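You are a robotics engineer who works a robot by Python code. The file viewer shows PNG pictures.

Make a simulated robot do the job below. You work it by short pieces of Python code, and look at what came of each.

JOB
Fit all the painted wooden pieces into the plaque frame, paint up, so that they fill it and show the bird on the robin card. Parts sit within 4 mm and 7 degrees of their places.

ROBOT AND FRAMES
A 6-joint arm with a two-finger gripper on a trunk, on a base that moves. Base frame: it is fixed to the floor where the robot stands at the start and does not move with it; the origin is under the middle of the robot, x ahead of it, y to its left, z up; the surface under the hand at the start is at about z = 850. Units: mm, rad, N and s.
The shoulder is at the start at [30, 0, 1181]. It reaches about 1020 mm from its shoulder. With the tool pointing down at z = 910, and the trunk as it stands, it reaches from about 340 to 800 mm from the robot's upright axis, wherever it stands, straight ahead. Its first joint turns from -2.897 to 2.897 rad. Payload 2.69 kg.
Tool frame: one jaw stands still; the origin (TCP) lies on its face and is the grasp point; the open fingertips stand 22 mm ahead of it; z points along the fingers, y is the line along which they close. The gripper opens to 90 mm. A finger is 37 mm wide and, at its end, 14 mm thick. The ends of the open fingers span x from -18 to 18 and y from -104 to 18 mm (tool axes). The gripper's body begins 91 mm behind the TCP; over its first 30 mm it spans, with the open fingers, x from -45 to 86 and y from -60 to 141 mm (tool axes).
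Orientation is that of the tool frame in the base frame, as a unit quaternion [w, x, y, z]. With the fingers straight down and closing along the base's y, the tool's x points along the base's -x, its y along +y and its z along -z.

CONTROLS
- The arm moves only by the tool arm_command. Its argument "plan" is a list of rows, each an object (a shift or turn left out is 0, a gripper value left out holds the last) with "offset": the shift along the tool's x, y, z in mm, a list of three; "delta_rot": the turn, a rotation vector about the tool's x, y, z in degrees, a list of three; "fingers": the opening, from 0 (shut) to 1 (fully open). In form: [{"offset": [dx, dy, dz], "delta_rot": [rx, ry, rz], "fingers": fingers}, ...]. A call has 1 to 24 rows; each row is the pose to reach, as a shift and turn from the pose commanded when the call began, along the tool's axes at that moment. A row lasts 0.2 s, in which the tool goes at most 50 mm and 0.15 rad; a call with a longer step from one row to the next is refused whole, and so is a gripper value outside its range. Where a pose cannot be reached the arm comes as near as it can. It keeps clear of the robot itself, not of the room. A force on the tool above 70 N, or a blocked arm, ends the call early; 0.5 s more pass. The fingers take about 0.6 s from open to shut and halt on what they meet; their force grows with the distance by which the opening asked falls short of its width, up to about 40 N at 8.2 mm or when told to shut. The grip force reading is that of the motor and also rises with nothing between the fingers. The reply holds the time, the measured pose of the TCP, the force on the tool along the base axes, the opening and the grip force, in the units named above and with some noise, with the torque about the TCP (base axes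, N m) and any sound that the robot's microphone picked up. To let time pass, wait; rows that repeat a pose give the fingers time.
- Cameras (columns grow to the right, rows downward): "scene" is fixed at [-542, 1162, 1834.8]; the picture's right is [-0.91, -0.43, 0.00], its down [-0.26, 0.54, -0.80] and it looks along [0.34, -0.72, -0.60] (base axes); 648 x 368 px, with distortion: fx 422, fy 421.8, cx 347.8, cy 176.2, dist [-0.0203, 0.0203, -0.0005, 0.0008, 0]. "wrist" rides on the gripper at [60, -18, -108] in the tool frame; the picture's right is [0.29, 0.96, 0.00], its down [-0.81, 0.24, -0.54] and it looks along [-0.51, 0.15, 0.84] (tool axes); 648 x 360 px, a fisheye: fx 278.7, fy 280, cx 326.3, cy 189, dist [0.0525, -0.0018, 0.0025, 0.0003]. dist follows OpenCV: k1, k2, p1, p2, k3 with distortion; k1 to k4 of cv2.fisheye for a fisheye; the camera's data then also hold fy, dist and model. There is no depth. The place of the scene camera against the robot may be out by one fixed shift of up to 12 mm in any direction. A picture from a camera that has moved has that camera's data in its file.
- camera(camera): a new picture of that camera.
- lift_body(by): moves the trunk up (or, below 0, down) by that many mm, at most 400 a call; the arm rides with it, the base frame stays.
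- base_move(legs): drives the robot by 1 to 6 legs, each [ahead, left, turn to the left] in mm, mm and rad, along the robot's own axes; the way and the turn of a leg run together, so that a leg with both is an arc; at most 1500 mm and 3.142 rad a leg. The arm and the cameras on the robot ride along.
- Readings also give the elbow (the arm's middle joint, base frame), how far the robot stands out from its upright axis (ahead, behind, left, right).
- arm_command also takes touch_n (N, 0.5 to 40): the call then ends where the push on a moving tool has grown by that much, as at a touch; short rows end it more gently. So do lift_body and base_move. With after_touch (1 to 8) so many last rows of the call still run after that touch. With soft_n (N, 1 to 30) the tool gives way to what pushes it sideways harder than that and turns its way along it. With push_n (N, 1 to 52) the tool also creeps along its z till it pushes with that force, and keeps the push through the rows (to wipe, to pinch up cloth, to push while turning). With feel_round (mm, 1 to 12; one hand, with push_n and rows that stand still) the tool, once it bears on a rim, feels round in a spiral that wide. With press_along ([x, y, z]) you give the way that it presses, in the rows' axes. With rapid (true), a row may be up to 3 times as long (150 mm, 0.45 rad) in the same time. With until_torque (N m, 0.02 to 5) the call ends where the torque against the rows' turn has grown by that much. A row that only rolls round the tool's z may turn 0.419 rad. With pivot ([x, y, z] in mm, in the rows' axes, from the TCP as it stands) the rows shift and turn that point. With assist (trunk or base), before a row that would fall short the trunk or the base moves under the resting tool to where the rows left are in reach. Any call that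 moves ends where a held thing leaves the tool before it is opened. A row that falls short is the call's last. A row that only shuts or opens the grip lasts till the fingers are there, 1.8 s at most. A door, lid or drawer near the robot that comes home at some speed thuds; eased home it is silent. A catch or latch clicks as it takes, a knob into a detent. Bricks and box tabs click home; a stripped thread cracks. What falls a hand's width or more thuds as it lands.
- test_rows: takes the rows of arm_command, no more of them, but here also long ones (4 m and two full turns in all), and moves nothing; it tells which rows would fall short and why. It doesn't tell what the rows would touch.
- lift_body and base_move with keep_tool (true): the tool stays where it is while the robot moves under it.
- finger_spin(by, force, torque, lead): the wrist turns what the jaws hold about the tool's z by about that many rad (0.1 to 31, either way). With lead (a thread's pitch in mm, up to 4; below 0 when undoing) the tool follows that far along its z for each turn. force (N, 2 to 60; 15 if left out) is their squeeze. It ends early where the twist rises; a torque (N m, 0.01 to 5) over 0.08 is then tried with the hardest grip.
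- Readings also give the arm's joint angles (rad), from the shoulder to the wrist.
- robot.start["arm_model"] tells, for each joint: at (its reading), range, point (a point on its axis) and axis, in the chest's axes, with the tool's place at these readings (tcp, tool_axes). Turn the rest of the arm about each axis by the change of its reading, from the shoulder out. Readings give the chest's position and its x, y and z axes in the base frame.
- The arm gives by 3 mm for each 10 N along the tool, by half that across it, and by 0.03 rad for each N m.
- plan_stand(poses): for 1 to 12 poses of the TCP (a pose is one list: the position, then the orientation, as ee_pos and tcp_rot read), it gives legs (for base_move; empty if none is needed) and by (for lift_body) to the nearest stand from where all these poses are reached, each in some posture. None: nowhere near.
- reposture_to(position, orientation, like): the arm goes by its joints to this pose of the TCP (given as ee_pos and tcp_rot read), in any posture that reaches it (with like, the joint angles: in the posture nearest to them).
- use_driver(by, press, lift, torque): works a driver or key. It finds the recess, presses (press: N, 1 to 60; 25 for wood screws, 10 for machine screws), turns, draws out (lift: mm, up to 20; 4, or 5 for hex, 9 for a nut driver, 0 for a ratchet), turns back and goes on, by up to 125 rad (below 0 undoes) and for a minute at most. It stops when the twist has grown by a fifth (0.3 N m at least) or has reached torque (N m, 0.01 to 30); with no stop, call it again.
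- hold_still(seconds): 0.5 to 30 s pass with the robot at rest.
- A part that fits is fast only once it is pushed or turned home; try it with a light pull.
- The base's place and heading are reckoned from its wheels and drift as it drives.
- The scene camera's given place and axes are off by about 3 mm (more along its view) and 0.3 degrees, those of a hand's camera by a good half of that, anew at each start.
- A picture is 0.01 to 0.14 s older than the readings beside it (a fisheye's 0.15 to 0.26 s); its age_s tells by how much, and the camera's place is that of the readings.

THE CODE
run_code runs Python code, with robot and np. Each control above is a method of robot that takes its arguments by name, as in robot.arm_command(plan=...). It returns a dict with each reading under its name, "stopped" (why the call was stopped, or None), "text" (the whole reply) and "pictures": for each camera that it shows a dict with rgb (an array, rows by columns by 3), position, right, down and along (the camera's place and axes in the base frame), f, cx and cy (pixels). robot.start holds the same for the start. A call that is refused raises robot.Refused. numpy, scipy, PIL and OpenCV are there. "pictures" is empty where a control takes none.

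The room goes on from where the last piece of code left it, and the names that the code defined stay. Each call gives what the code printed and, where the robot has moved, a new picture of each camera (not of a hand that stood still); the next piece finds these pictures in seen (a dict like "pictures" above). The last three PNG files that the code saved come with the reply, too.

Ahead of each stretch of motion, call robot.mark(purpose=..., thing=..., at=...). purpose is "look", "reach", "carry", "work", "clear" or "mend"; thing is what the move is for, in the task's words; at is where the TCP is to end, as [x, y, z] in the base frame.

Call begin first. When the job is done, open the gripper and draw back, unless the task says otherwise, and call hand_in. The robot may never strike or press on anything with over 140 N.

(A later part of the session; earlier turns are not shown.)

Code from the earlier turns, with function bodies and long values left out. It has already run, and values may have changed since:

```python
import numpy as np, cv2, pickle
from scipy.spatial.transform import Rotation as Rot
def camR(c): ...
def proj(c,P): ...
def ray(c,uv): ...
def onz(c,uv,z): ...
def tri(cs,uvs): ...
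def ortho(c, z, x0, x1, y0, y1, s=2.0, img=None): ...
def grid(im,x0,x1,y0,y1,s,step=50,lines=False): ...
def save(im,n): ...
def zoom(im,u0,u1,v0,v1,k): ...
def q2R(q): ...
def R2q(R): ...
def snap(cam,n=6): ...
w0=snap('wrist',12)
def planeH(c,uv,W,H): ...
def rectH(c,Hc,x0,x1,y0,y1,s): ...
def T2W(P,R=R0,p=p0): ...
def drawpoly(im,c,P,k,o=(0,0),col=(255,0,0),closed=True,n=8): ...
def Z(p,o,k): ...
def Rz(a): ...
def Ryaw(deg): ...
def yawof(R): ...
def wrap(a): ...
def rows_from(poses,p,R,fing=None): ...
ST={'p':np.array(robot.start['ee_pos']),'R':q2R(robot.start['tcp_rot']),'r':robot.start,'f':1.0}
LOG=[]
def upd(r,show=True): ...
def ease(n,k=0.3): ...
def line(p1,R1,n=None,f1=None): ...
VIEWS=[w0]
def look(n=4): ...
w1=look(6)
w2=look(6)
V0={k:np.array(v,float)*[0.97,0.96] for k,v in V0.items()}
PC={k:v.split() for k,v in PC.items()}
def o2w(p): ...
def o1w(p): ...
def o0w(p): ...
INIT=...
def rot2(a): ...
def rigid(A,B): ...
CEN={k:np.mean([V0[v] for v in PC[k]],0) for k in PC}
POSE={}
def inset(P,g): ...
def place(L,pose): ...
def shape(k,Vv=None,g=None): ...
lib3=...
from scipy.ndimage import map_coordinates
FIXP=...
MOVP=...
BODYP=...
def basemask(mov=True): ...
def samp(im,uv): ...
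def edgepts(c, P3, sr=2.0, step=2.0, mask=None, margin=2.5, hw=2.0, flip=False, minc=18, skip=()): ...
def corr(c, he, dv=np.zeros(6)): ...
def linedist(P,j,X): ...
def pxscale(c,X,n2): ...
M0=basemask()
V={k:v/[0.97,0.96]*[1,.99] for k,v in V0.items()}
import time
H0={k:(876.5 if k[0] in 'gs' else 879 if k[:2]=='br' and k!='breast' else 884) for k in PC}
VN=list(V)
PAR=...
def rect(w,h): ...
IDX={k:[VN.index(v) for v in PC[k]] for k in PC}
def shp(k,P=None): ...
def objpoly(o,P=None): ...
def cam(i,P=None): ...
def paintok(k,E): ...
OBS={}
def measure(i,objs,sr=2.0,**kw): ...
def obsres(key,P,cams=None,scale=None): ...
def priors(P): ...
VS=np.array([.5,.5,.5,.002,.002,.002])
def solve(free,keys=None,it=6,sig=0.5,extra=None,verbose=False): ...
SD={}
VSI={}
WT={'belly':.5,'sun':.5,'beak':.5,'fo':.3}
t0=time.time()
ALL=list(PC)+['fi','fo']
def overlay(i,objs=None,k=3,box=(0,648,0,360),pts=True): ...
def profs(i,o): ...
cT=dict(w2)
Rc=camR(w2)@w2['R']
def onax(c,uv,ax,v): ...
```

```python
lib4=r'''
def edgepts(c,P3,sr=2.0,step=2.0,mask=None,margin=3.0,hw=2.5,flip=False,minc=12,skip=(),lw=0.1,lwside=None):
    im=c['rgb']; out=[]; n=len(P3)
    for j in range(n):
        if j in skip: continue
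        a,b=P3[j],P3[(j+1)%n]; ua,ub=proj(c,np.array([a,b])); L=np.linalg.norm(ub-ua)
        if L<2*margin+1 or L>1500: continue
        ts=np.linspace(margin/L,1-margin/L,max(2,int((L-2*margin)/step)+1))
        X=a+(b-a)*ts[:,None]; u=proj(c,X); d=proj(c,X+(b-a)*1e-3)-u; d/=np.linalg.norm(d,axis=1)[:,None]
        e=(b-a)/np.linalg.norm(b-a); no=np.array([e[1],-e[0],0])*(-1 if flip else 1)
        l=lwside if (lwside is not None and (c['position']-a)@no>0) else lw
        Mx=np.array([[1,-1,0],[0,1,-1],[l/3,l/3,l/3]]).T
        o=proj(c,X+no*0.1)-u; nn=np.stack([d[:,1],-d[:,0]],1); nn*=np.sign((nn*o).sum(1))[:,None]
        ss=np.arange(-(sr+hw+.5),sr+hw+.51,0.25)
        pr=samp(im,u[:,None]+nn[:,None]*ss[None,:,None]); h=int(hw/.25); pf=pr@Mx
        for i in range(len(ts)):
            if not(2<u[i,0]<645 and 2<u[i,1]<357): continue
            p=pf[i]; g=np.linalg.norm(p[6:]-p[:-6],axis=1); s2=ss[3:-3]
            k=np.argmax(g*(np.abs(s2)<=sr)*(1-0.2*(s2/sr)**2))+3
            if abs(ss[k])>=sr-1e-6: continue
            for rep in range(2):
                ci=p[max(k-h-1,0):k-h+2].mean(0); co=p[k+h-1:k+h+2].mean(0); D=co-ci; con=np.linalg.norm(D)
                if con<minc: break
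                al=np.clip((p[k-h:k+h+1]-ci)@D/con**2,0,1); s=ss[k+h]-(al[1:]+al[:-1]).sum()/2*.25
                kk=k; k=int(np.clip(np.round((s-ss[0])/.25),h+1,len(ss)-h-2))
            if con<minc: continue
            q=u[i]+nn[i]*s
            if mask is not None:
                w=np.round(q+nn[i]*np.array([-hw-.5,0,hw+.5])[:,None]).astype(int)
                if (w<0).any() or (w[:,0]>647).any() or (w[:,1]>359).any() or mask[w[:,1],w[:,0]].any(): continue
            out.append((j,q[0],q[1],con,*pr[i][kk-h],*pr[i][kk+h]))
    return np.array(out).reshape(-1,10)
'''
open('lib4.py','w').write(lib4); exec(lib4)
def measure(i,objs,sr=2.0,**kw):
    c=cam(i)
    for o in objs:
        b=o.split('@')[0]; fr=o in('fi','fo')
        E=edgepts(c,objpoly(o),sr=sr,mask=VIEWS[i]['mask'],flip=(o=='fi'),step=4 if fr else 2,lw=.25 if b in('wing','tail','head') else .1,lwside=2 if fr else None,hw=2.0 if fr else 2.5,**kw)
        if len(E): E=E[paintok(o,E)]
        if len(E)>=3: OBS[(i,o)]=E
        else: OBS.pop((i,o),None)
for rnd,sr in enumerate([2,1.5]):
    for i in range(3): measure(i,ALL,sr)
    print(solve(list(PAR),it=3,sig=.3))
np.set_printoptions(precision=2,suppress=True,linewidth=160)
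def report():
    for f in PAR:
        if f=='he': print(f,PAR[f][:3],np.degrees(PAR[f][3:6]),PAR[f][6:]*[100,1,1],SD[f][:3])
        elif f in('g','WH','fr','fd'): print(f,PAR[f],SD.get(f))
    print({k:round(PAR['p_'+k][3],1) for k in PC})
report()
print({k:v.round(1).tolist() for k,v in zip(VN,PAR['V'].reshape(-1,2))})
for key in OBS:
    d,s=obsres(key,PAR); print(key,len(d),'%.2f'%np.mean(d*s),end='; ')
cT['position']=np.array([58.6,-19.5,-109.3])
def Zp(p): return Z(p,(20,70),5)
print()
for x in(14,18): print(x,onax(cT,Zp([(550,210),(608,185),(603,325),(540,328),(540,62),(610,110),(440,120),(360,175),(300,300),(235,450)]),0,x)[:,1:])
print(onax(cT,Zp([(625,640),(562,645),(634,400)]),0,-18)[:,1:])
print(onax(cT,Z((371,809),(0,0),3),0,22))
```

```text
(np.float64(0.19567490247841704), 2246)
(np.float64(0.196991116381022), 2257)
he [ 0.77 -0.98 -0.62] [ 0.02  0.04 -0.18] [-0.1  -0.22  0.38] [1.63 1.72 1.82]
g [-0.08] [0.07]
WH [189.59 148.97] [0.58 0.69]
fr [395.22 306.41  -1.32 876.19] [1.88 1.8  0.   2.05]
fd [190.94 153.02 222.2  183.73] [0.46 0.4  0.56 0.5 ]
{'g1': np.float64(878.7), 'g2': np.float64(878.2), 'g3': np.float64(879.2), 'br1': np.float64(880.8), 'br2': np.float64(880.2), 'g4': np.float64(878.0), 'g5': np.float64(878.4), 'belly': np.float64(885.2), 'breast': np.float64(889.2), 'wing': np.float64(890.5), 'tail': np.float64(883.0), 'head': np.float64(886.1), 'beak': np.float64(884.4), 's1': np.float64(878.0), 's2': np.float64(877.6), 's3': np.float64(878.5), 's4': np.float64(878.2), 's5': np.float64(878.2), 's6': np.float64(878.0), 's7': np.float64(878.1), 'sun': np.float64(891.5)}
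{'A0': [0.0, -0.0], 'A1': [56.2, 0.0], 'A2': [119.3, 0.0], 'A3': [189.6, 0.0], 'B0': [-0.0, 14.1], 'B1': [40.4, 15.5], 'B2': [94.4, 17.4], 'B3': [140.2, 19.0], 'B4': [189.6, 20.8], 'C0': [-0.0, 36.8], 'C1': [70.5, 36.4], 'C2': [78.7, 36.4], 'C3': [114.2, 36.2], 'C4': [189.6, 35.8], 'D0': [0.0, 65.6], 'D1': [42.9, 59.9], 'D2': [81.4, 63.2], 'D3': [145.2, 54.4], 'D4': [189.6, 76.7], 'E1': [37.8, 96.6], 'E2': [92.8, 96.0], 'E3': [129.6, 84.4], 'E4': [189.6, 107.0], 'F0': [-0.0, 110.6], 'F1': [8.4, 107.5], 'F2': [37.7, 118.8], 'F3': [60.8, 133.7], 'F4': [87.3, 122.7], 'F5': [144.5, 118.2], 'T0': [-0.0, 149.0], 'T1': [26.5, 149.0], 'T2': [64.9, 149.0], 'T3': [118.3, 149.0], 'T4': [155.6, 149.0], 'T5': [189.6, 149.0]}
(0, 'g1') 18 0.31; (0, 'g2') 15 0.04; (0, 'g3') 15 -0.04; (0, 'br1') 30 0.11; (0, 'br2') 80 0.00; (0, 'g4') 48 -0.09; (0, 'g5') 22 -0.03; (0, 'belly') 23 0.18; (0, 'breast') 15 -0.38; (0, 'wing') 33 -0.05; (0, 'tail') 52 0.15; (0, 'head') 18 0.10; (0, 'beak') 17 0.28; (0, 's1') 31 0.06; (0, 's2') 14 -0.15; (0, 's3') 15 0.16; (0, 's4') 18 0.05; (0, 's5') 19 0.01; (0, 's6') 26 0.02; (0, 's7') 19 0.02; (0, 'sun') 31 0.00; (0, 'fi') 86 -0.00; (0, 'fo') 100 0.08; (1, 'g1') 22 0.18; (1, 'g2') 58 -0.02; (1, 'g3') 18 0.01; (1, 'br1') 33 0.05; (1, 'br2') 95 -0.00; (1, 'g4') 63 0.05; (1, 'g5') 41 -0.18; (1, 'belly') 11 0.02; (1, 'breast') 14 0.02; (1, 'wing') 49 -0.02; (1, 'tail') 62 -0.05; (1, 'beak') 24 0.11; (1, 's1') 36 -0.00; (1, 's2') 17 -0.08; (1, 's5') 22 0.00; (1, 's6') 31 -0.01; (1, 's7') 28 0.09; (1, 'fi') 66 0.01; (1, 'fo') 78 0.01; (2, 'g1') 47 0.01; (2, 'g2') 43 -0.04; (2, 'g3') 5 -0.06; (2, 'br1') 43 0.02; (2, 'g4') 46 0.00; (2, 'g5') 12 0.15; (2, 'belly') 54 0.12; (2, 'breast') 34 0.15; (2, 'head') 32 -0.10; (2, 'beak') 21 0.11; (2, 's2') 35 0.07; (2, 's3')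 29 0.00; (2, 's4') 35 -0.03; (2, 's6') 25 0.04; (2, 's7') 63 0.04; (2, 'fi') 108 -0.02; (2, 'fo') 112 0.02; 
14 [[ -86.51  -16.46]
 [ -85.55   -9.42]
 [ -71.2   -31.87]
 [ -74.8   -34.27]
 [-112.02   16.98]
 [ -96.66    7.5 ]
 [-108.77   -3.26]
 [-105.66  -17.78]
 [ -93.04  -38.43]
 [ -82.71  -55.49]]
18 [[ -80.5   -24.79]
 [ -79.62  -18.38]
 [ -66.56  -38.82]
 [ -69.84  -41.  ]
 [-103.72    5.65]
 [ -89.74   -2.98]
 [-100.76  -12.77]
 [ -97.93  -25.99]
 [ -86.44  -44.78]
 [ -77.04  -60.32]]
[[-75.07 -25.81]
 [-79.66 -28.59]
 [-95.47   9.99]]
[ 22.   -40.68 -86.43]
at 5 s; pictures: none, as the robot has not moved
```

```python
PAR['p_sun'][3]=878.2
print(solve(['p_sun'],it=3,extra=lambda P:[(P['p_sun'][3]-878.2)*5]),PAR['p_sun'])
CT=np.mean([c['R'].T@(c['position']-c['p']) for c in VIEWS],0)
CR=Rot.from_matrix([camR(c)@c['R'] for c in VIEWS]).mean().as_matrix()
def toolof(c):
    R=camR(c).T@CR; return c['position']-R@CT,R
CMD={'p':np.array([318.7,422.5,1040.8]),'R':Ryaw(25.05)}
def grasp_local(k,j,s):
    L=shp(k); a,b=L[j],L[(j+1)%len(L)]; e=(b-a)/np.linalg.norm(b-a); n=np.array([e[1],-e[0]])
    return a+e*s,n,e
def grasp_world(k,j,s,pose):
    G,n,e=grasp_local(k,j,s); Rr=rot2(pose[2]); Gw=Rr@G+pose[:2]; nw=Rr@n
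    return Gw,wrap(np.degrees(np.arctan2(nw[1],nw[0]))-90),nw
def cands(k):
    L=shp(k); x,y=L.T; cr=x*np.roll(y,-1)-np.roll(x,-1)*y; cen=((L+np.roll(L,-1,0))*cr[:,None]).sum(0)/3/cr.sum()
    for j in range(len(L)):
        a,n,e=grasp_local(k,j,0); l=np.linalg.norm(L[(j+1)%len(L)]-a)
        print(k,j,PC[k][j],PC[k][(j+1)%len(L)],'len %.0f cen s %.0f'%(l,(cen-a)@e),[(v,int(round((p-a)@e)),round(-(p-a)@n,1)) for v,p in zip(PC[k],L.tolist()) if -(p-a)@n>.5].__repr__().replace('np.float64',''),
          'pick yaw %.0f place yaw %.0f'%(grasp_world(k,j,0,PAR['p_'+k])[1],wrap(np.degrees(np.arctan2(n[1],n[0])+PAR['fr'][2])-90)),'az %.0f'%np.degrees(np.arctan2(PAR['p_'+k][1],PAR['p_'+k][0])))
for k in PC: cands(k)
HIST=[]
def run(poses,fing=None,show=True,**kw):
    rows=rows_from(poses,CMD['p'],CMD['R'],fing)
    r=robot.arm_command(plan=rows,**kw); upd(r,show)
    CMD['p'],CMD['R']=np.array(poses[-1][0],float),poses[-1][1]
    if fing is not None and fing[-1] is not None: ST['f']=fing[-1]
    if r['stopped']: print('   ',r['text'].split('\n')[0])
    return r
def seg(p1,R1,n=None,p0=None,R0=None):
    p0=CMD['p'] if p0 is None else p0; R0=CMD['R'] if R0 is None else R0
    rv=Rot.from_matrix(R1@R0.T).as_rotvec(); p1=np.array(p1,float)
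    if n is None: n=int(np.ceil(max(np.linalg.norm(p1-p0)/25,np.linalg.norm(rv)/0.1,3)))
    return [(p0+(p1-p0)*a,Rot.from_rotvec(rv*a).as_matrix()@R0) for a in ease(n)]
def look(n=4):
    c=snap('wrist',n); c['pr']=ST['p'].copy(); c['Rr']=ST['R'].copy(); c['p'],c['R']=toolof(c); c['w']=ST['r']['width']; c['q']=ST['r']['joint angles']
    c['cmd']=(CMD['p'].copy(),CMD['R'].copy()); c['mask']=M0; VIEWS.append(c); PAR['v%d'%(len(VIEWS)-1)]=np.zeros(6)
    print(' view',len(VIEWS)-1,'tool',c['p'].round(2),'yaw %.2f'%yawof(c['R']),'tilt',np.degrees(c['R'][:2,2]).round(2),'| -cmd',(c['p']-CMD['p']).round(2),np.degrees(Rot.from_matrix(c['R']@CMD['R'].T).as_rotvec()).round(2),'| read-cam',(c['pr']-c['p']).round(2))
    return len(VIEWS)-1
G,psi,nw=grasp_world('g1',2,8,PAR['p_g1']); print(G,psi)
tgt=np.r_[G+nw*5,917]
poses=seg(tgt,Ryaw(psi),10)
robot.mark(purpose='reach',thing='green bottom-left piece',at=tgt.tolist())
r=run(poses,list(1+(0.36-1)*ease(10)))
i=look(6)
save(overlay(i,['g1','s7','s2','breast','fi','g3']),'w.png')
sc=snap('scene',4); u=proj(sc,tgt).astype(int); save(zoom(sc['rgb'],u[0]-45,u[0]+45,u[1]-65,u[1]+25,10),'s.png')
```

```text
n s -8 [('A3', -24, (47.5)), ('B4', -38, (32.1))] pick yaw -24 place yaw -33 az 59
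br1 0 B0 B2 len 95 cen s 43 [('C2', 80, (19.7)), ('C0', 1, (22.9))] pick yaw 76 place yaw 106 az 50
br1 1 B2 C2 len 25 cen s 40 [('B0', 58, (75.2)), ('C0', 75, (60.6))] pick yaw -157 place yaw -126 az 50
br1 2 C2 C0 len 79 cen s 36 [('B0', 79, (22.9)), ('B2', -16, (19.1))] pick yaw -107 place yaw -76 az 50
br1 3 C0 B0 len 23 cen s 11 [('B2', 20, (94.7)), ('C2', 0, (78.9))] pick yaw -16 place yaw 14 az 50
br2 0 B2 B4 len 95 cen s 42 [('C4', 96, (15.2)), ('C2', -15, (19.7))] pick yaw -69 place yaw 106 az -2
br2 1 B4 C4 len 15 cen s 7 [('B2', -3, (95.3)), ('C2', 16, (111.1))] pick yaw 19 place yaw -166 az -2
br2 2 C4 C2 len 111 cen s 54 [('B2', 95, (19.1)), ('B4', 0, (15.2))] pick yaw 108 place yaw -76 az -2
br2 3 C2 B2 len 25 cen s 43 [('B4', 83, (75.7)), ('C4', 71, (85.3))] pick yaw -122 place yaw 54 az -2
g4 0 C0 C1 len 71 cen s 28 [('D1', 43, (23.5)), ('D0', 0, (29.0))] pick yaw -171 place yaw 104 az 16
g4 1 C1 D1 len 36 cen s 41 [('C0', 54, (45.6)), ('D0', 73, (23.5))] pick yaw -31 place yaw -116 az 16
g4 2 D1 D0 len 43 cen s 14 [('C0', 40, (28.8)), ('C1', -31, (19.7))] pick yaw 2 place yaw -83 az 16
g4 3 D0 C0 len 29 cen s 17 [('C1', 29, (70.8)), ('D1', 6, (43.1))] pick yaw 99 place yaw 14 az 16
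g5 0 C3 C4 len 76 cen s 50 [('D4', 76, (41.1)), ('D3', 31, (18.5))] pick yaw 9 place yaw 104 az 4
g5 1 C4 D4 len 41 cen s 14 [('C3', 0, (75.8)), ('D3', 19, (44.5))] pick yaw 99 place yaw -166 az 4
g5 2 D4 D3 len 50 cen s 35 [('C3', 86, (2.4)), ('C4', 18, (36.8))] pick yaw -144 place yaw -49 az 4
g5 3 D3 C3 len 36 cen s -14 [('C4', -29, (38.7)), ('D4', -50, (3.3))] pick yaw -141 place yaw -45 az 4
belly 0 C1 C3 len 44 cen s 22 [('D3', 75, (18.5)), ('D2', 11, (27.0)), ('D1', -28, (23.5))] pick yaw 66 place yaw 104 az 45
belly 1 C3 D3 len 36 cen s -12 [('C1', -38, (22.3)), ('D2', -15, (40.0)), ('D1', -50, (56.8))] pick yaw 97 place yaw 135 az 45
belly 2 D3 D2 len 65 cen s 52 [('C1', 72, (28.1)), ('C3', 28, (22.4)), ('D1', 103, (8.5))] pick yaw -122 place yaw -83 az 45
belly 3 D2 D1 len 39 cen s -10 [('C1', 13, (25.9)), ('C3', -30, (29.8)), ('D3', -63, (14.2))] pick yaw -109 place yaw -71 az 45
belly 4 D1 C1 len 36 cen s 44 [('C3', 70, (28.2)), ('D3', 82, (62.4)), ('D2', 27, (27.5))] pick yaw 26 place yaw 64 az 45
breast 0 D1 D2 len 39 cen s 22 [('E2', 53, (32.0)), ('E1', -2, (37.2))] pick yaw 113 place yaw 109 az 60
breast 1 D2 E2 len 35 cen s 10 [('D1', -16, (35.3)), ('E1', 17, (52.3))] pick yaw 179 place yaw 175 az 60
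breast 2 E2 E1 len 55 cen s 29 [('D1', 50, (36.8)), ('D2', 11, (33.2))] pick yaw -72 place yaw -76 az 60
breast 3 E1 D1 len 37 cen s 20 [('D2', 39, (38.6)), ('E2', 8, (54.6))] pick yaw 26 place yaw 22 az 60
wing 0 D2 D3 len 65 cen s 28 [('E3', 45, (27.7)), ('E2', 7, (34.3))] pick yaw 53 place yaw 97 az 3
wing 1 D3 E3 len 34 cen s 33 [('D2', 37, (52.8)), ('E2', 61, (27.3))] pick yaw 179 place yaw -138 az 3
wing 2 E3 E2 len 39 cen s 14 [('D2', 40, (35.0)), ('D3', -24, (24.0))] pick yaw -136 place yaw -93 az 3
wing 3 E2 D2 len 35 cen s 16 [('D3', 22, (63.4)), ('E3', -1, (38.7))] pick yaw -48 place yaw -5 az 3
tail 0 D3 D4 len 50 cen s 27 [('E4', 63, (27.2)), ('E3', -1, (34.0))] pick yaw 150 place yaw 131 az 5
tail 1 D4 E4 len 30 cen s 4 [('D3', -22, (44.5)), ('E3', 8, (60.2))] pick yaw -147 place yaw -166 az 5
tail 2 E4 E3 len 64 cen s 35 [('D3', 60, (33.7)), ('D4', 11, (28.5))] pick yaw -36 place yaw -55 az 5
tail 3 E3 D3 len 34 cen s 18 [('D4', 35, (49.8)), ('E4', 8, (63.9))] pick yaw 60 place yaw 42 az 5
head 0 E1 E2 len 55 cen s 26 [('F4', 49, (26.7)), ('F3', 23, (37.5)), ('F2', 0, (22.3))] pick yaw -76 place yaw 104 az 30
head 1 E2 F4 len 27 cen s 21 [('E1', 12, (53.9)), ('F3', 43, (23.8)), ('F2', 34, (49.5))] pick yaw 26 place yaw -154 az 30
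head 2 F4 F3 len 29 cen s 17 [('E1', 36, (43.2)), ('E2', -15, (22.6)), ('F2', 44, (22.6))] pick yaw 82 place yaw -98 az 30
head 3 F3 F2 len 28 cen s 9 [('E1', 40, (18.8)), ('E2', -6, (49.2)), ('F4', -16, (23.7))] pick yaw 137 place yaw -43 az 30
head 4 F2 E1 len 22 cen s 7 [('E2', 23, (55.2)), ('F4', -4, (49.7)), ('F3', -15, (23.1))] pick yaw -166 place yaw 15 az 30
beak 0 F1 E1 len 32 cen s 18 [('F2', 24, (21.0))] pick yaw -41 place yaw 84 az 21
beak 1 E1 F2 len 22 cen s 11 [('F1', 11, (29.7))] pick yaw 70 place yaw -165 az 21
beak 2 F2 F1 len 32 cen s 13 [('E1', 8, (20.9))] pick yaw -180 place yaw -55 az 21
s1 0 D0 D1 len 44 cen s 17 [('E1', 33, (35.9)), ('F0', -6, (44.8))] pick yaw -9 place yaw 97 az 22
s1 1 D1 E1 len 37 cen s 26 [('D0', 12, (41.9)), ('F0', 56, (35.6))] pick yaw 97 place yaw -158 az 22
s1 2 E1 F0 len 40 cen s 13 [('D0', 25, (42.3)), ('D1', -18, (32.8))] pick yaw 158 place yaw -96 az 22
s1 3 F0 D0 len 45 cen s 28 [('D1', 51, (43.1)), ('E1', 14, (37.9))] pick yaw -91 place yaw 14 az 22
s2 0 F0 F1 len 9 cen s 8 [('F2', 33, (20.9)), ('T1', 11, (45.4)), ('T0', -13, (36.1))] pick yaw -65 place yaw 84 az 65
s2 1 F1 F2 len 32 cen s 15 [('F0', -7, (6.0)), ('T1', 32, (32.4)), ('T0', 7, (41.9))] pick yaw -24 place yaw 125 az 65
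s2 2 F2 T1 len 32 cen s 18 [('F0', 6, (38.4)), ('F1', 0, (31.5)), ('T0', 42, (24.9))] pick yaw 65 place yaw -145 az 65
s2 3 T1 T0 len 27 cen s 11 [('F0', 27, (38.5)), ('F1', 18, (41.7)), ('F2', -11, (30.3))] pick yaw 135 place yaw -76 az 65
s2 4 T0 F0 len 38 cen s 20 [('F1', 42, (8.5)), ('F2', 30, (37.9)), ('T1', 0, (26.6))] pick yaw -135 place yaw 14 az 65
s3 0 F2 F3 len 28 cen s 17 [('T2', 39, (10.7)), ('T1', 7, (31.7))] pick yaw -138 place yaw 137 az 33
s3 1 F3 T2 len 16 cen s 0 [('F2', -20, (18.5)), ('T1', 6, (37.4))] pick yaw -96 place yaw 179 az 33
s3 2 T2 T1 len 39 cen s 20 [('F2', 27, (30.4)), ('F3', 4, (15.4))] pick yaw 9 place yaw -76 az 33
s3 3 T1 F2 len 32 cen s 17 [('F3', 27, (26.9)), ('T2', 14, (36.2))] pick yaw 120 place yaw 35 az 33
s4 0 F3 F4 len 29 cen s 21 [('T3', 47, (36.4)), ('T2', -2, (15.9))] pick yaw -78 place yaw 82 az 37
s4 1 F4 T3 len 41 cen s 9 [('F3', -13, (25.7)), ('T2', 0, (34.7))] pick yaw -15 place yaw 145 az 37
s4 2 T3 T2 len 54 cen s 33 [('F3', 58, (15.4)), ('F4', 31, (26.5))] pick yaw 124 place yaw -76 az 37
s4 3 T2 F3 len 16 cen s 4 [('F4', 20, (28.6)), ('T3', -14, (51.8))] pick yaw -161 place yaw -1 az 37
s5 0 E2 E3 len 39 cen s 16 [('F5', 43, (36.9)), ('T3', 8, (58.3)), ('F4', -13, (23.8))] pick yaw -155 place yaw 87 az 51
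s5 1 E3 F5 len 37 cen s 22 [('E2', -4, (38.5)), ('T3', 55, (36.5)), ('F4', 18, (54.3))] pick yaw -71 place yaw 171 az 51
s5 2 F5 T3 len 41 cen s 16 [('E2', 17, (53.9)), ('E3', -16, (33.4)), ('F4', 41, (40.8))] pick yaw -7 place yaw -125 az 51
s5 3 T3 F4 len 41 cen s 24 [('E2', 54, (23.9)), ('E3', 33, (56.7)), ('F5', 0, (40.5))] pick yaw 83 place yaw -35 az 51
s5 4 F4 E2 len 27 cen s 14 [('E3', 46, (33.8)), ('F5', 16, (55.3)), ('T3', -20, (35.7))] pick yaw 144 place yaw 26 az 51
s6 0 F5 T4 len 33 cen s 18 [('T3', 20, (35.4))] pick yaw -36 place yaw 174 az 13
s6 1 T4 T3 len 38 cen s 16 [('F5', 11, (31.0))] pick yaw 74 place yaw -76 az 13
s6 2 T3 F5 len 41 cen s 22 [('T4', 24, (28.6))] pick yaw -156 place yaw 55 az 13
s7 0 E3 E4 len 65 cen s 30 [('F5', 26, (26.6))] pick yaw 144 place yaw 125 az 59
s7 1 E4 F5 len 47 cen s 33 [('E3', 53, (36.7))] pick yaw -71 place yaw -90 az 59
s7 2 F5 E3 len 37 cen s 10 [('E4', -8, (46.1))] pick yaw 10 place yaw -9 az 59
sun 0 F5 E4 len 47 cen s 23 [('T5', 36, (40.9)), ('T4', 3, (32.6))] pick yaw -7 place yaw 90 az 28
sun 1 E4 T5 len 42 cen s 23 [('F5', 11, (45.3)), ('T4', 42, (34.1))] pick yaw 97 place yaw -166 az 28
sun 2 T5 T4 len 34 cen s 19 [('F5', 45, (30.9)), ('E4', 0, (42.1))] pick yaw -173 place yaw -76 az 28
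sun 3 T4 F5 len 33 cen s 13 [('E4', 28, (46.4)), ('T5', -12, (32.1))] pick yaw -103 place yaw -6 az 28
[269.1  564.04] 7.043557740715016
t 7.9 p [266.1, 568.8, 917.5] yaw 6.88 tilt [-0.22 -0.24] F [0.7, 0.2, -0.4] w 36.1 ff 0.0 q7 1.054 stop None []
 view 3 tool [265.56 567.61 916.78] yaw 6.87 tilt [-0.31 -0.07] | -cmd [-2.92 -1.39 -0.22] [-0.07  0.31 -0.18] | read-cam [0.54 1.19 0.72]
at 8 s; pictures: scene, wrist, w.png, s.png
```

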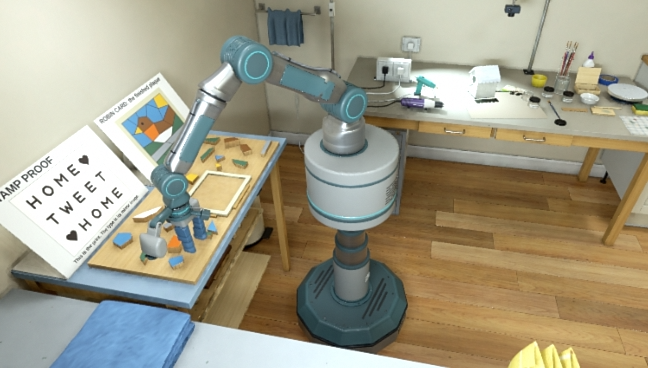

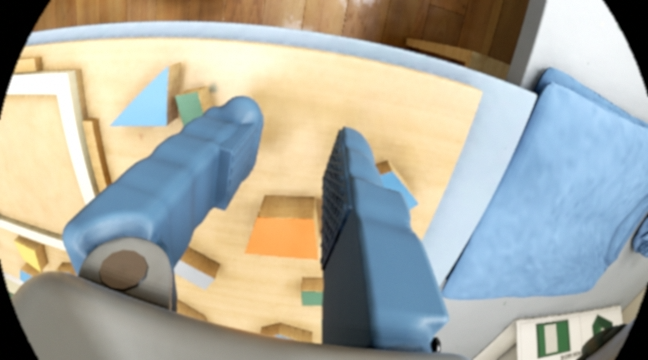

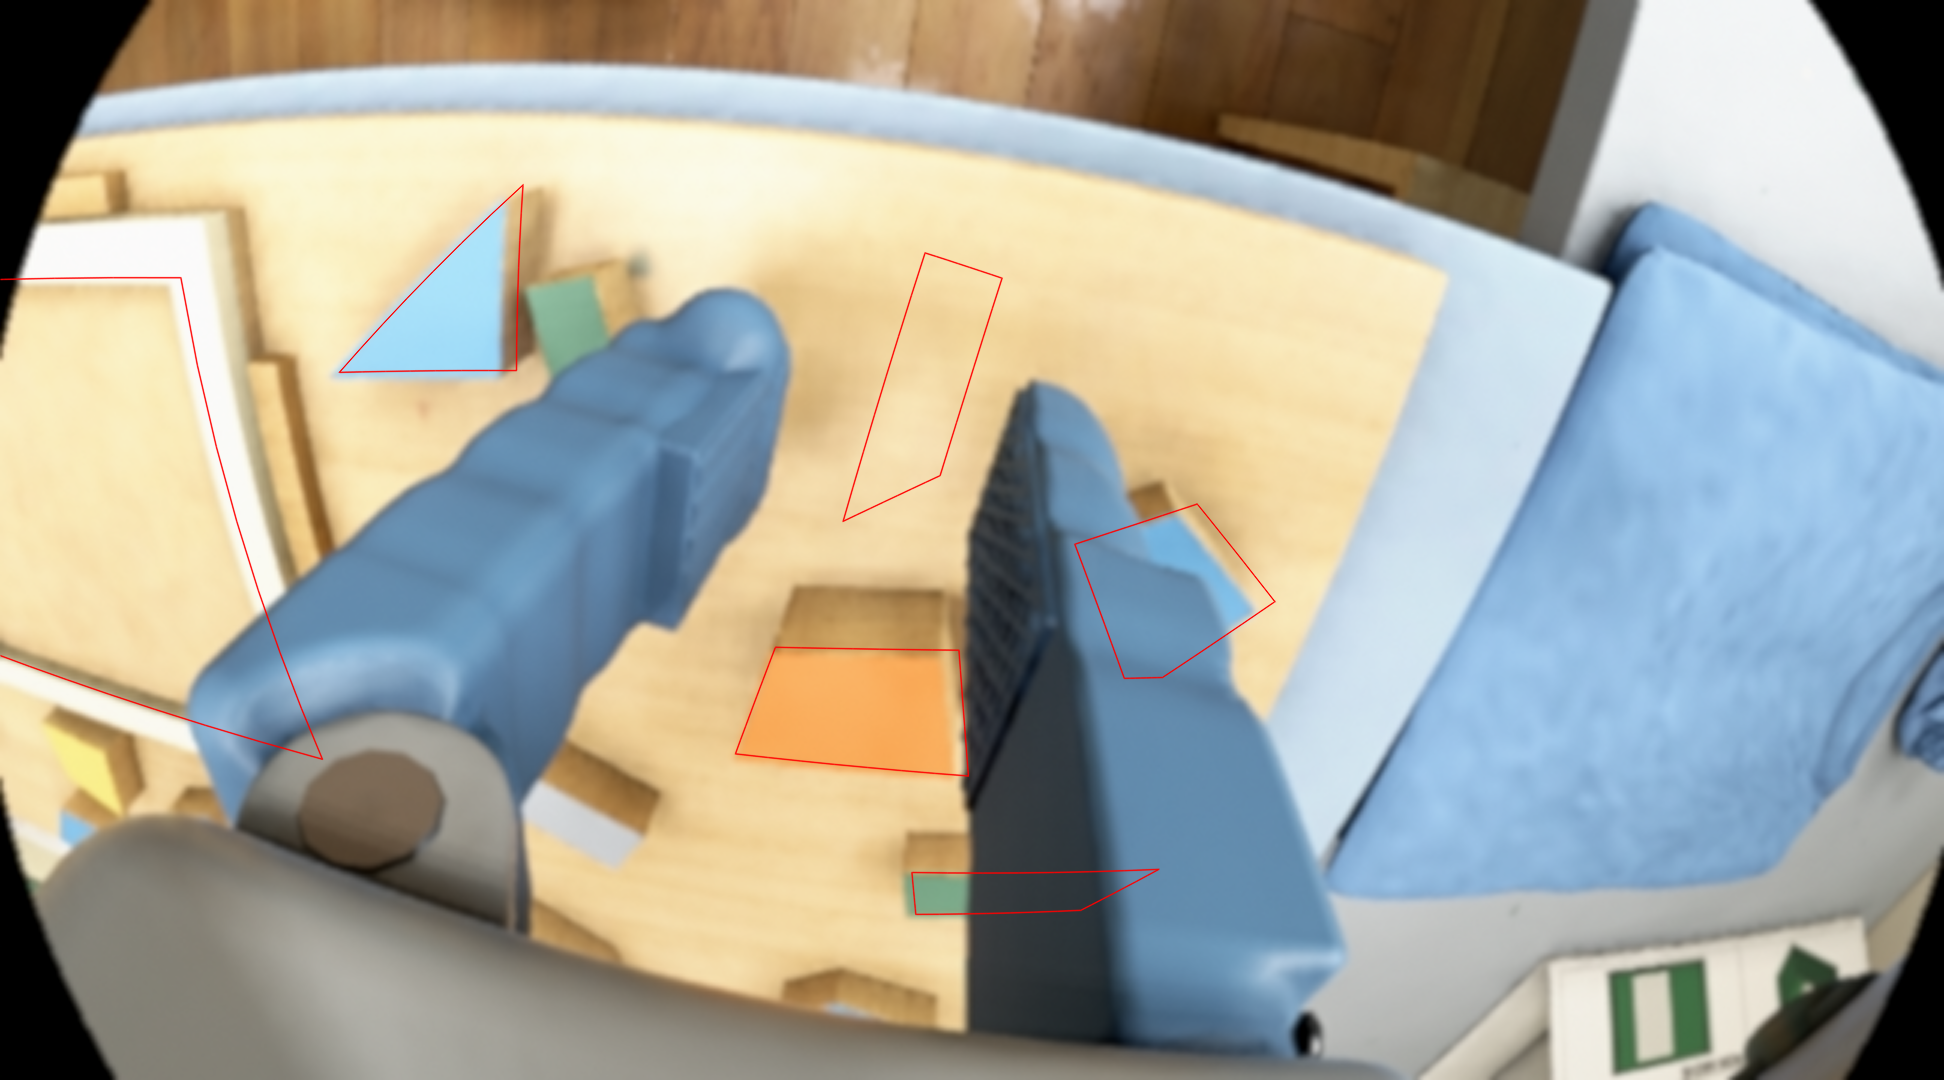

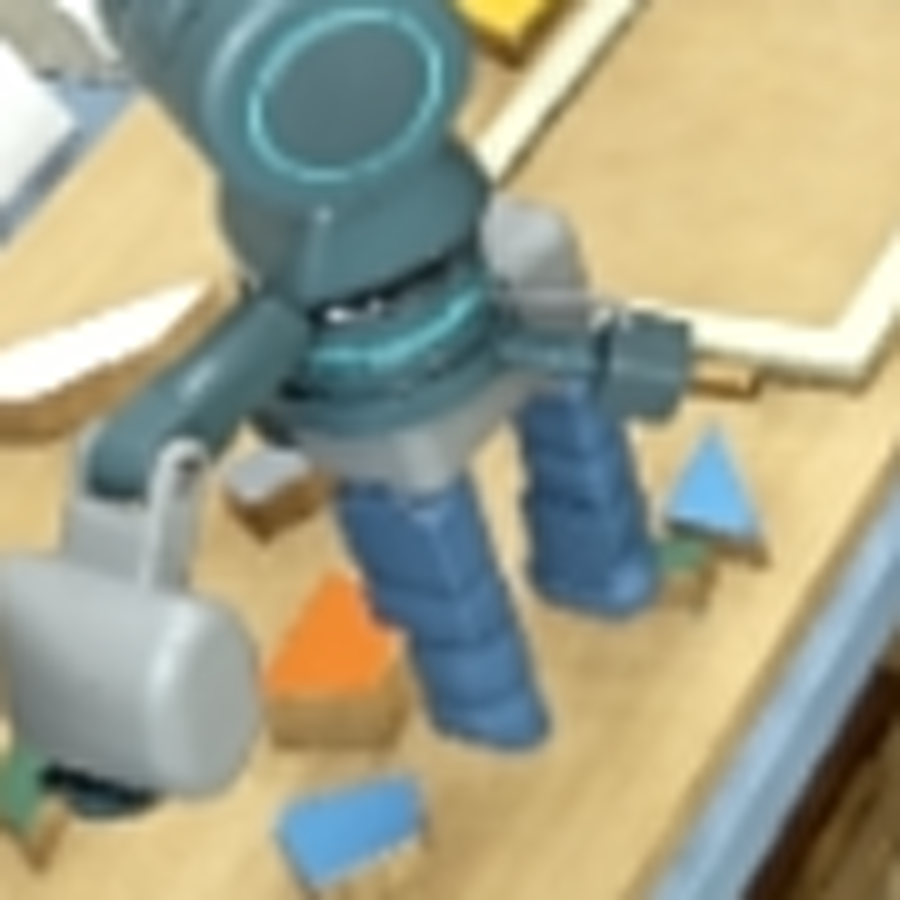

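```python
def Z3(p): return Z(p,(0,0),3)
A=onax(cT,Zp([(608,185),(603,325),(540,328)]),0,17)[:,1:]; B=onax(cT,Z3([(755,375),(697,453),(657,440)]),0,17)[:,1:]
print(A,B)
HG=np.array([-40.7,-86.4])
for a,b in zip(A,B): print(np.linalg.norm(a-HG),np.linalg.norm(b-HG),np.degrees(np.arctan2(*(a-HG))),np.degrees(np.arctan2(*(b-HG))))
for x in(18,14,10): print(x,onax(cT,Z3([(727,288),(770,305),(790,360),(680,305),(630,325),(545,385),(450,465),(330,555),(195,685)]),0,x)[:,1:].round(1).tolist())
for x in(-18,-14): print(x,onax(cT,Z3([(790,360),(780,430),(765,495),(725,550),(678,628),(635,628),(585,690)]),0,x)[:,1:].round(1).tolist())
print(LOG[-1]['text'])
# view pose from the pieces that stayed
VIEWS[3]['mask']=basemask(False)
m=np.zeros((360,648),np.uint8); cv2.fillPoly(m,[np.round(np.array([(727,283),(775,300),(795,360),(770,500),(682,635),(635,635),(590,695),(530,800),(535,935),(230,830),(183,690),(330,548),(450,458),(545,378),(630,318),(678,300)])/3).astype(np.int32)],1)
VIEWS[3]['mask']|=m
VSI['v3']=np.array([3,3,3,.005,.005,.005])
objs=['s7','s2','breast','fi','fo','g3','br1','sun']
for sr in(6,3,2):
    measure(3,objs,sr); print(solve(['v3'],[k for k in OBS if k[0]==3],it=4,sig=sr/4))
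print(PAR['v3'][:3]@camR(VIEWS[3]),np.degrees(PAR['v3'][3:]@camR(VIEWS[3])))
c=cam(3); Pw=onz(c,Z3([(526,290),(592,277),(552,372),(610,342)]),878); print(Pw)
save(overlay(3,objs),'w.png')
save(grid(ortho(c,878,210,360,400,650,6),210,360,400,650,6,10),'o.png')
```

```text
[[-81.1  -16.14]
 [-67.72 -37.08]
 [-71.08 -39.32]] [[-37.27  -8.73]
 [-37.61 -32.81]
 [-42.25 -32.21]]
81.05065532295282 77.74812001871649 -29.900739302014518 2.5317174657471617
56.235866452145245 53.67646975637114 -28.7152876244993 3.298488425021463
56.033963016356225 54.216614668158655 -32.830310299393936 -1.6409086981795016
18 [[-49.9, 21.5], [-41.8, 18.2], [-34.0, -3.1], [-53.3, 8.0], [-56.3, -4.6], [-57.4, -28.0], [-57.5, -48.1], [-59.1, -64.3], [-59.5, -80.2]]
14 [[-52.9, 34.4], [-44.0, 30.8], [-35.4, 7.4], [-56.7, 19.6], [-59.9, 5.8], [-61.1, -20.0], [-61.2, -42.1], [-63.0, -59.9], [-63.4, -77.3]]
10 [[-55.9, 47.3], [-46.2, 43.3], [-36.8, 17.9], [-60.0, 31.1], [-63.5, 16.1], [-64.8, -12.0], [-64.9, -36.1], [-66.9, -55.5], [-67.4, -74.4]]
-18 [[-46.8, 91.2], [-40.3, 50.2], [-37.2, 22.5], [-39.3, 2.5], [-40.6, -19.0], [-46.2, -21.4], [-48.2, -35.3]]
-14 [[-45.4, 80.7], [-39.3, 41.9], [-36.2, 15.7], [-38.3, -3.4], [-39.5, -23.8], [-44.8, -26.0], [-46.7, -39.2]]
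t: 7.9
ee_pos: [266.1, 568.8, 917.5]
tcp_rot: [-0.002, -0.06, 0.998, -0.002]
contact_force: [0.7, 0.2, -0.4]
ft_torque: [0.0, 0.01, -0.01]
width: 36.1
finger_force: 0.0
joint angles: [-1.176, 0.869, 0.0, 1.552, 0.002, 0.723, 1.054]
elbow: [160.1, 310.2, 1413.3]
joints allow a turn about the tool's z of: [1.92, -4.014]
trunk travel left (down, up): [-250.0, 290.0]
robot x, y, heading: [0.4, 0.3, 0.003]
stands out: [323.0, 270.0, 722.0, 270.0]
chest position: [2.6, 3.8, 1181.3]
chest axes: [[1.0, 0.0, -0.0017], [0.0, 1.0, -0.0031], [0.0017, 0.0031, 1.0]]
(np.float64(0.5456745226712043), 356)
(np.float64(0.4918381550868506), 389)
(np.float64(0.4356096328008453), 380)
[-3.68  1.49 -0.47] [ 0.31 -0.27  0.32]
[[268.83 478.82 878.  ]
 [261.79 491.65 878.  ]
 [283.46 487.72 878.  ]
 [272.99 498.28 878.  ]]
at 8 s; pictures: w.png, o.png
```

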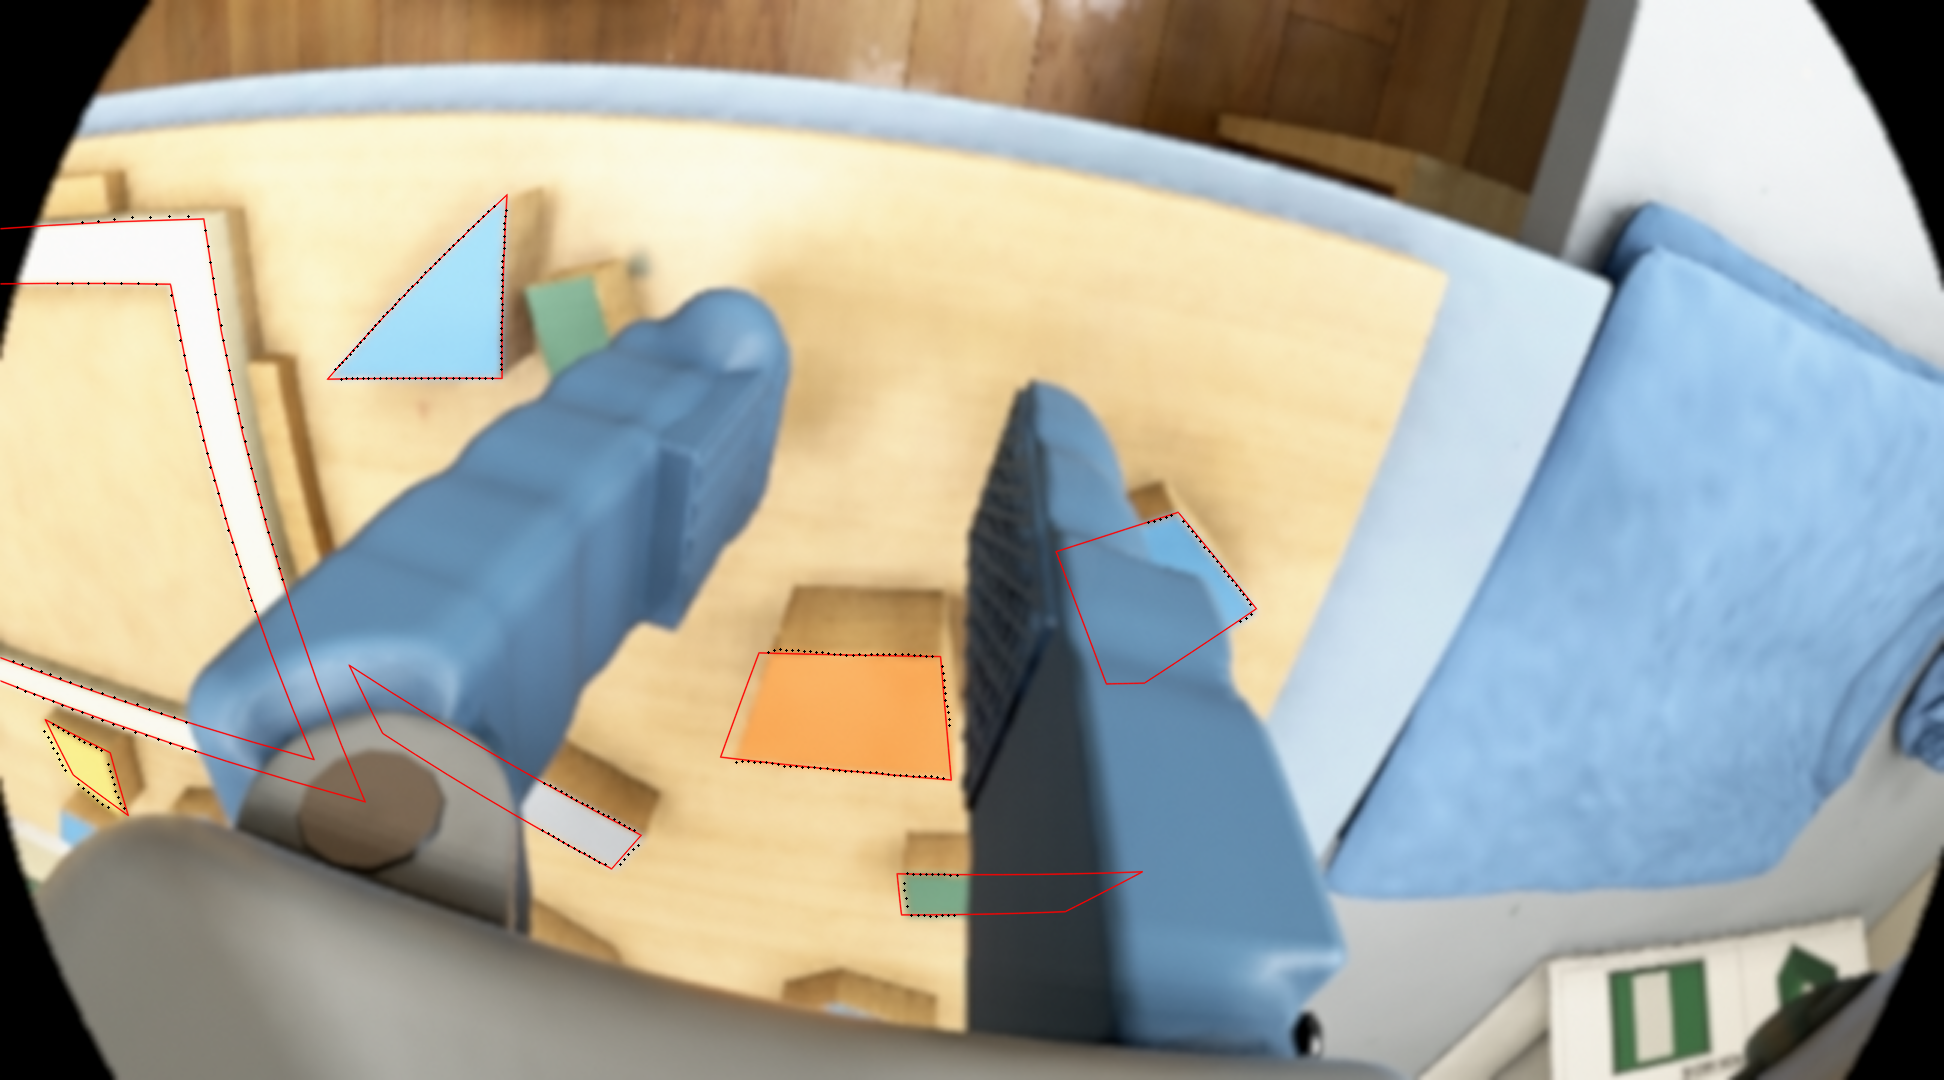

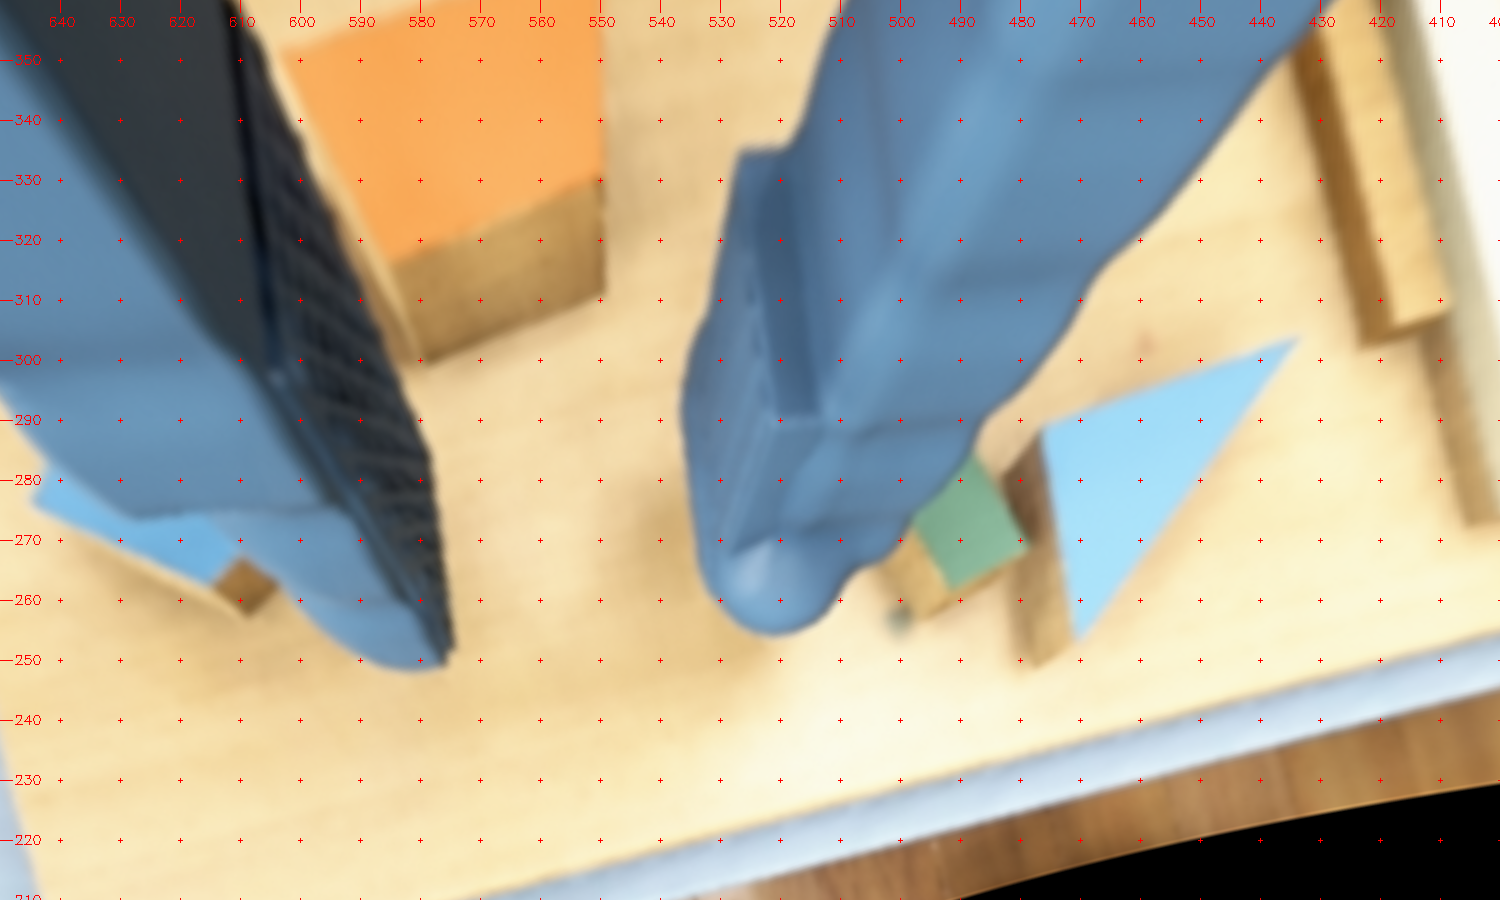

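```python
def gz(im,u0,u1,v0,v1,k,gain=1.6):
    z=(zoom(im,u0,u1,v0,v1,k).astype(float)*gain-40).clip(0,255).astype(np.uint8)
    for u in range((u0//10+1)*10,u1,10):
        cv2.putText(z,str(u),(int((u-u0+.5)*k)-12,12),0,.4,(255,0,0),1)
        for v in range((v0//10+1)*10,v1,10): cv2.drawMarker(z,(int((u-u0+.5)*k),int((v-v0+.5)*k)),(255,0,0),cv2.MARKER_CROSS,4,1)
    for v in range((v0//10+1)*10,v1,10): cv2.putText(z,str(v),(0,int((v-v0+.5)*k)+4),0,.4,(255,0,0),1)
    return z
save(np.hstack([gz(w1['rgb'],75,165,75,215,9),gz(VIEWS[3]['rgb'],185,275,85,225,9,1.3)]),'f.png')
def skin(im): return im
save(zoom(sc['rgb'],178,218,205,250,28),'s.png')
```

```text
at 8 s; pictures: f.png, s.png
```

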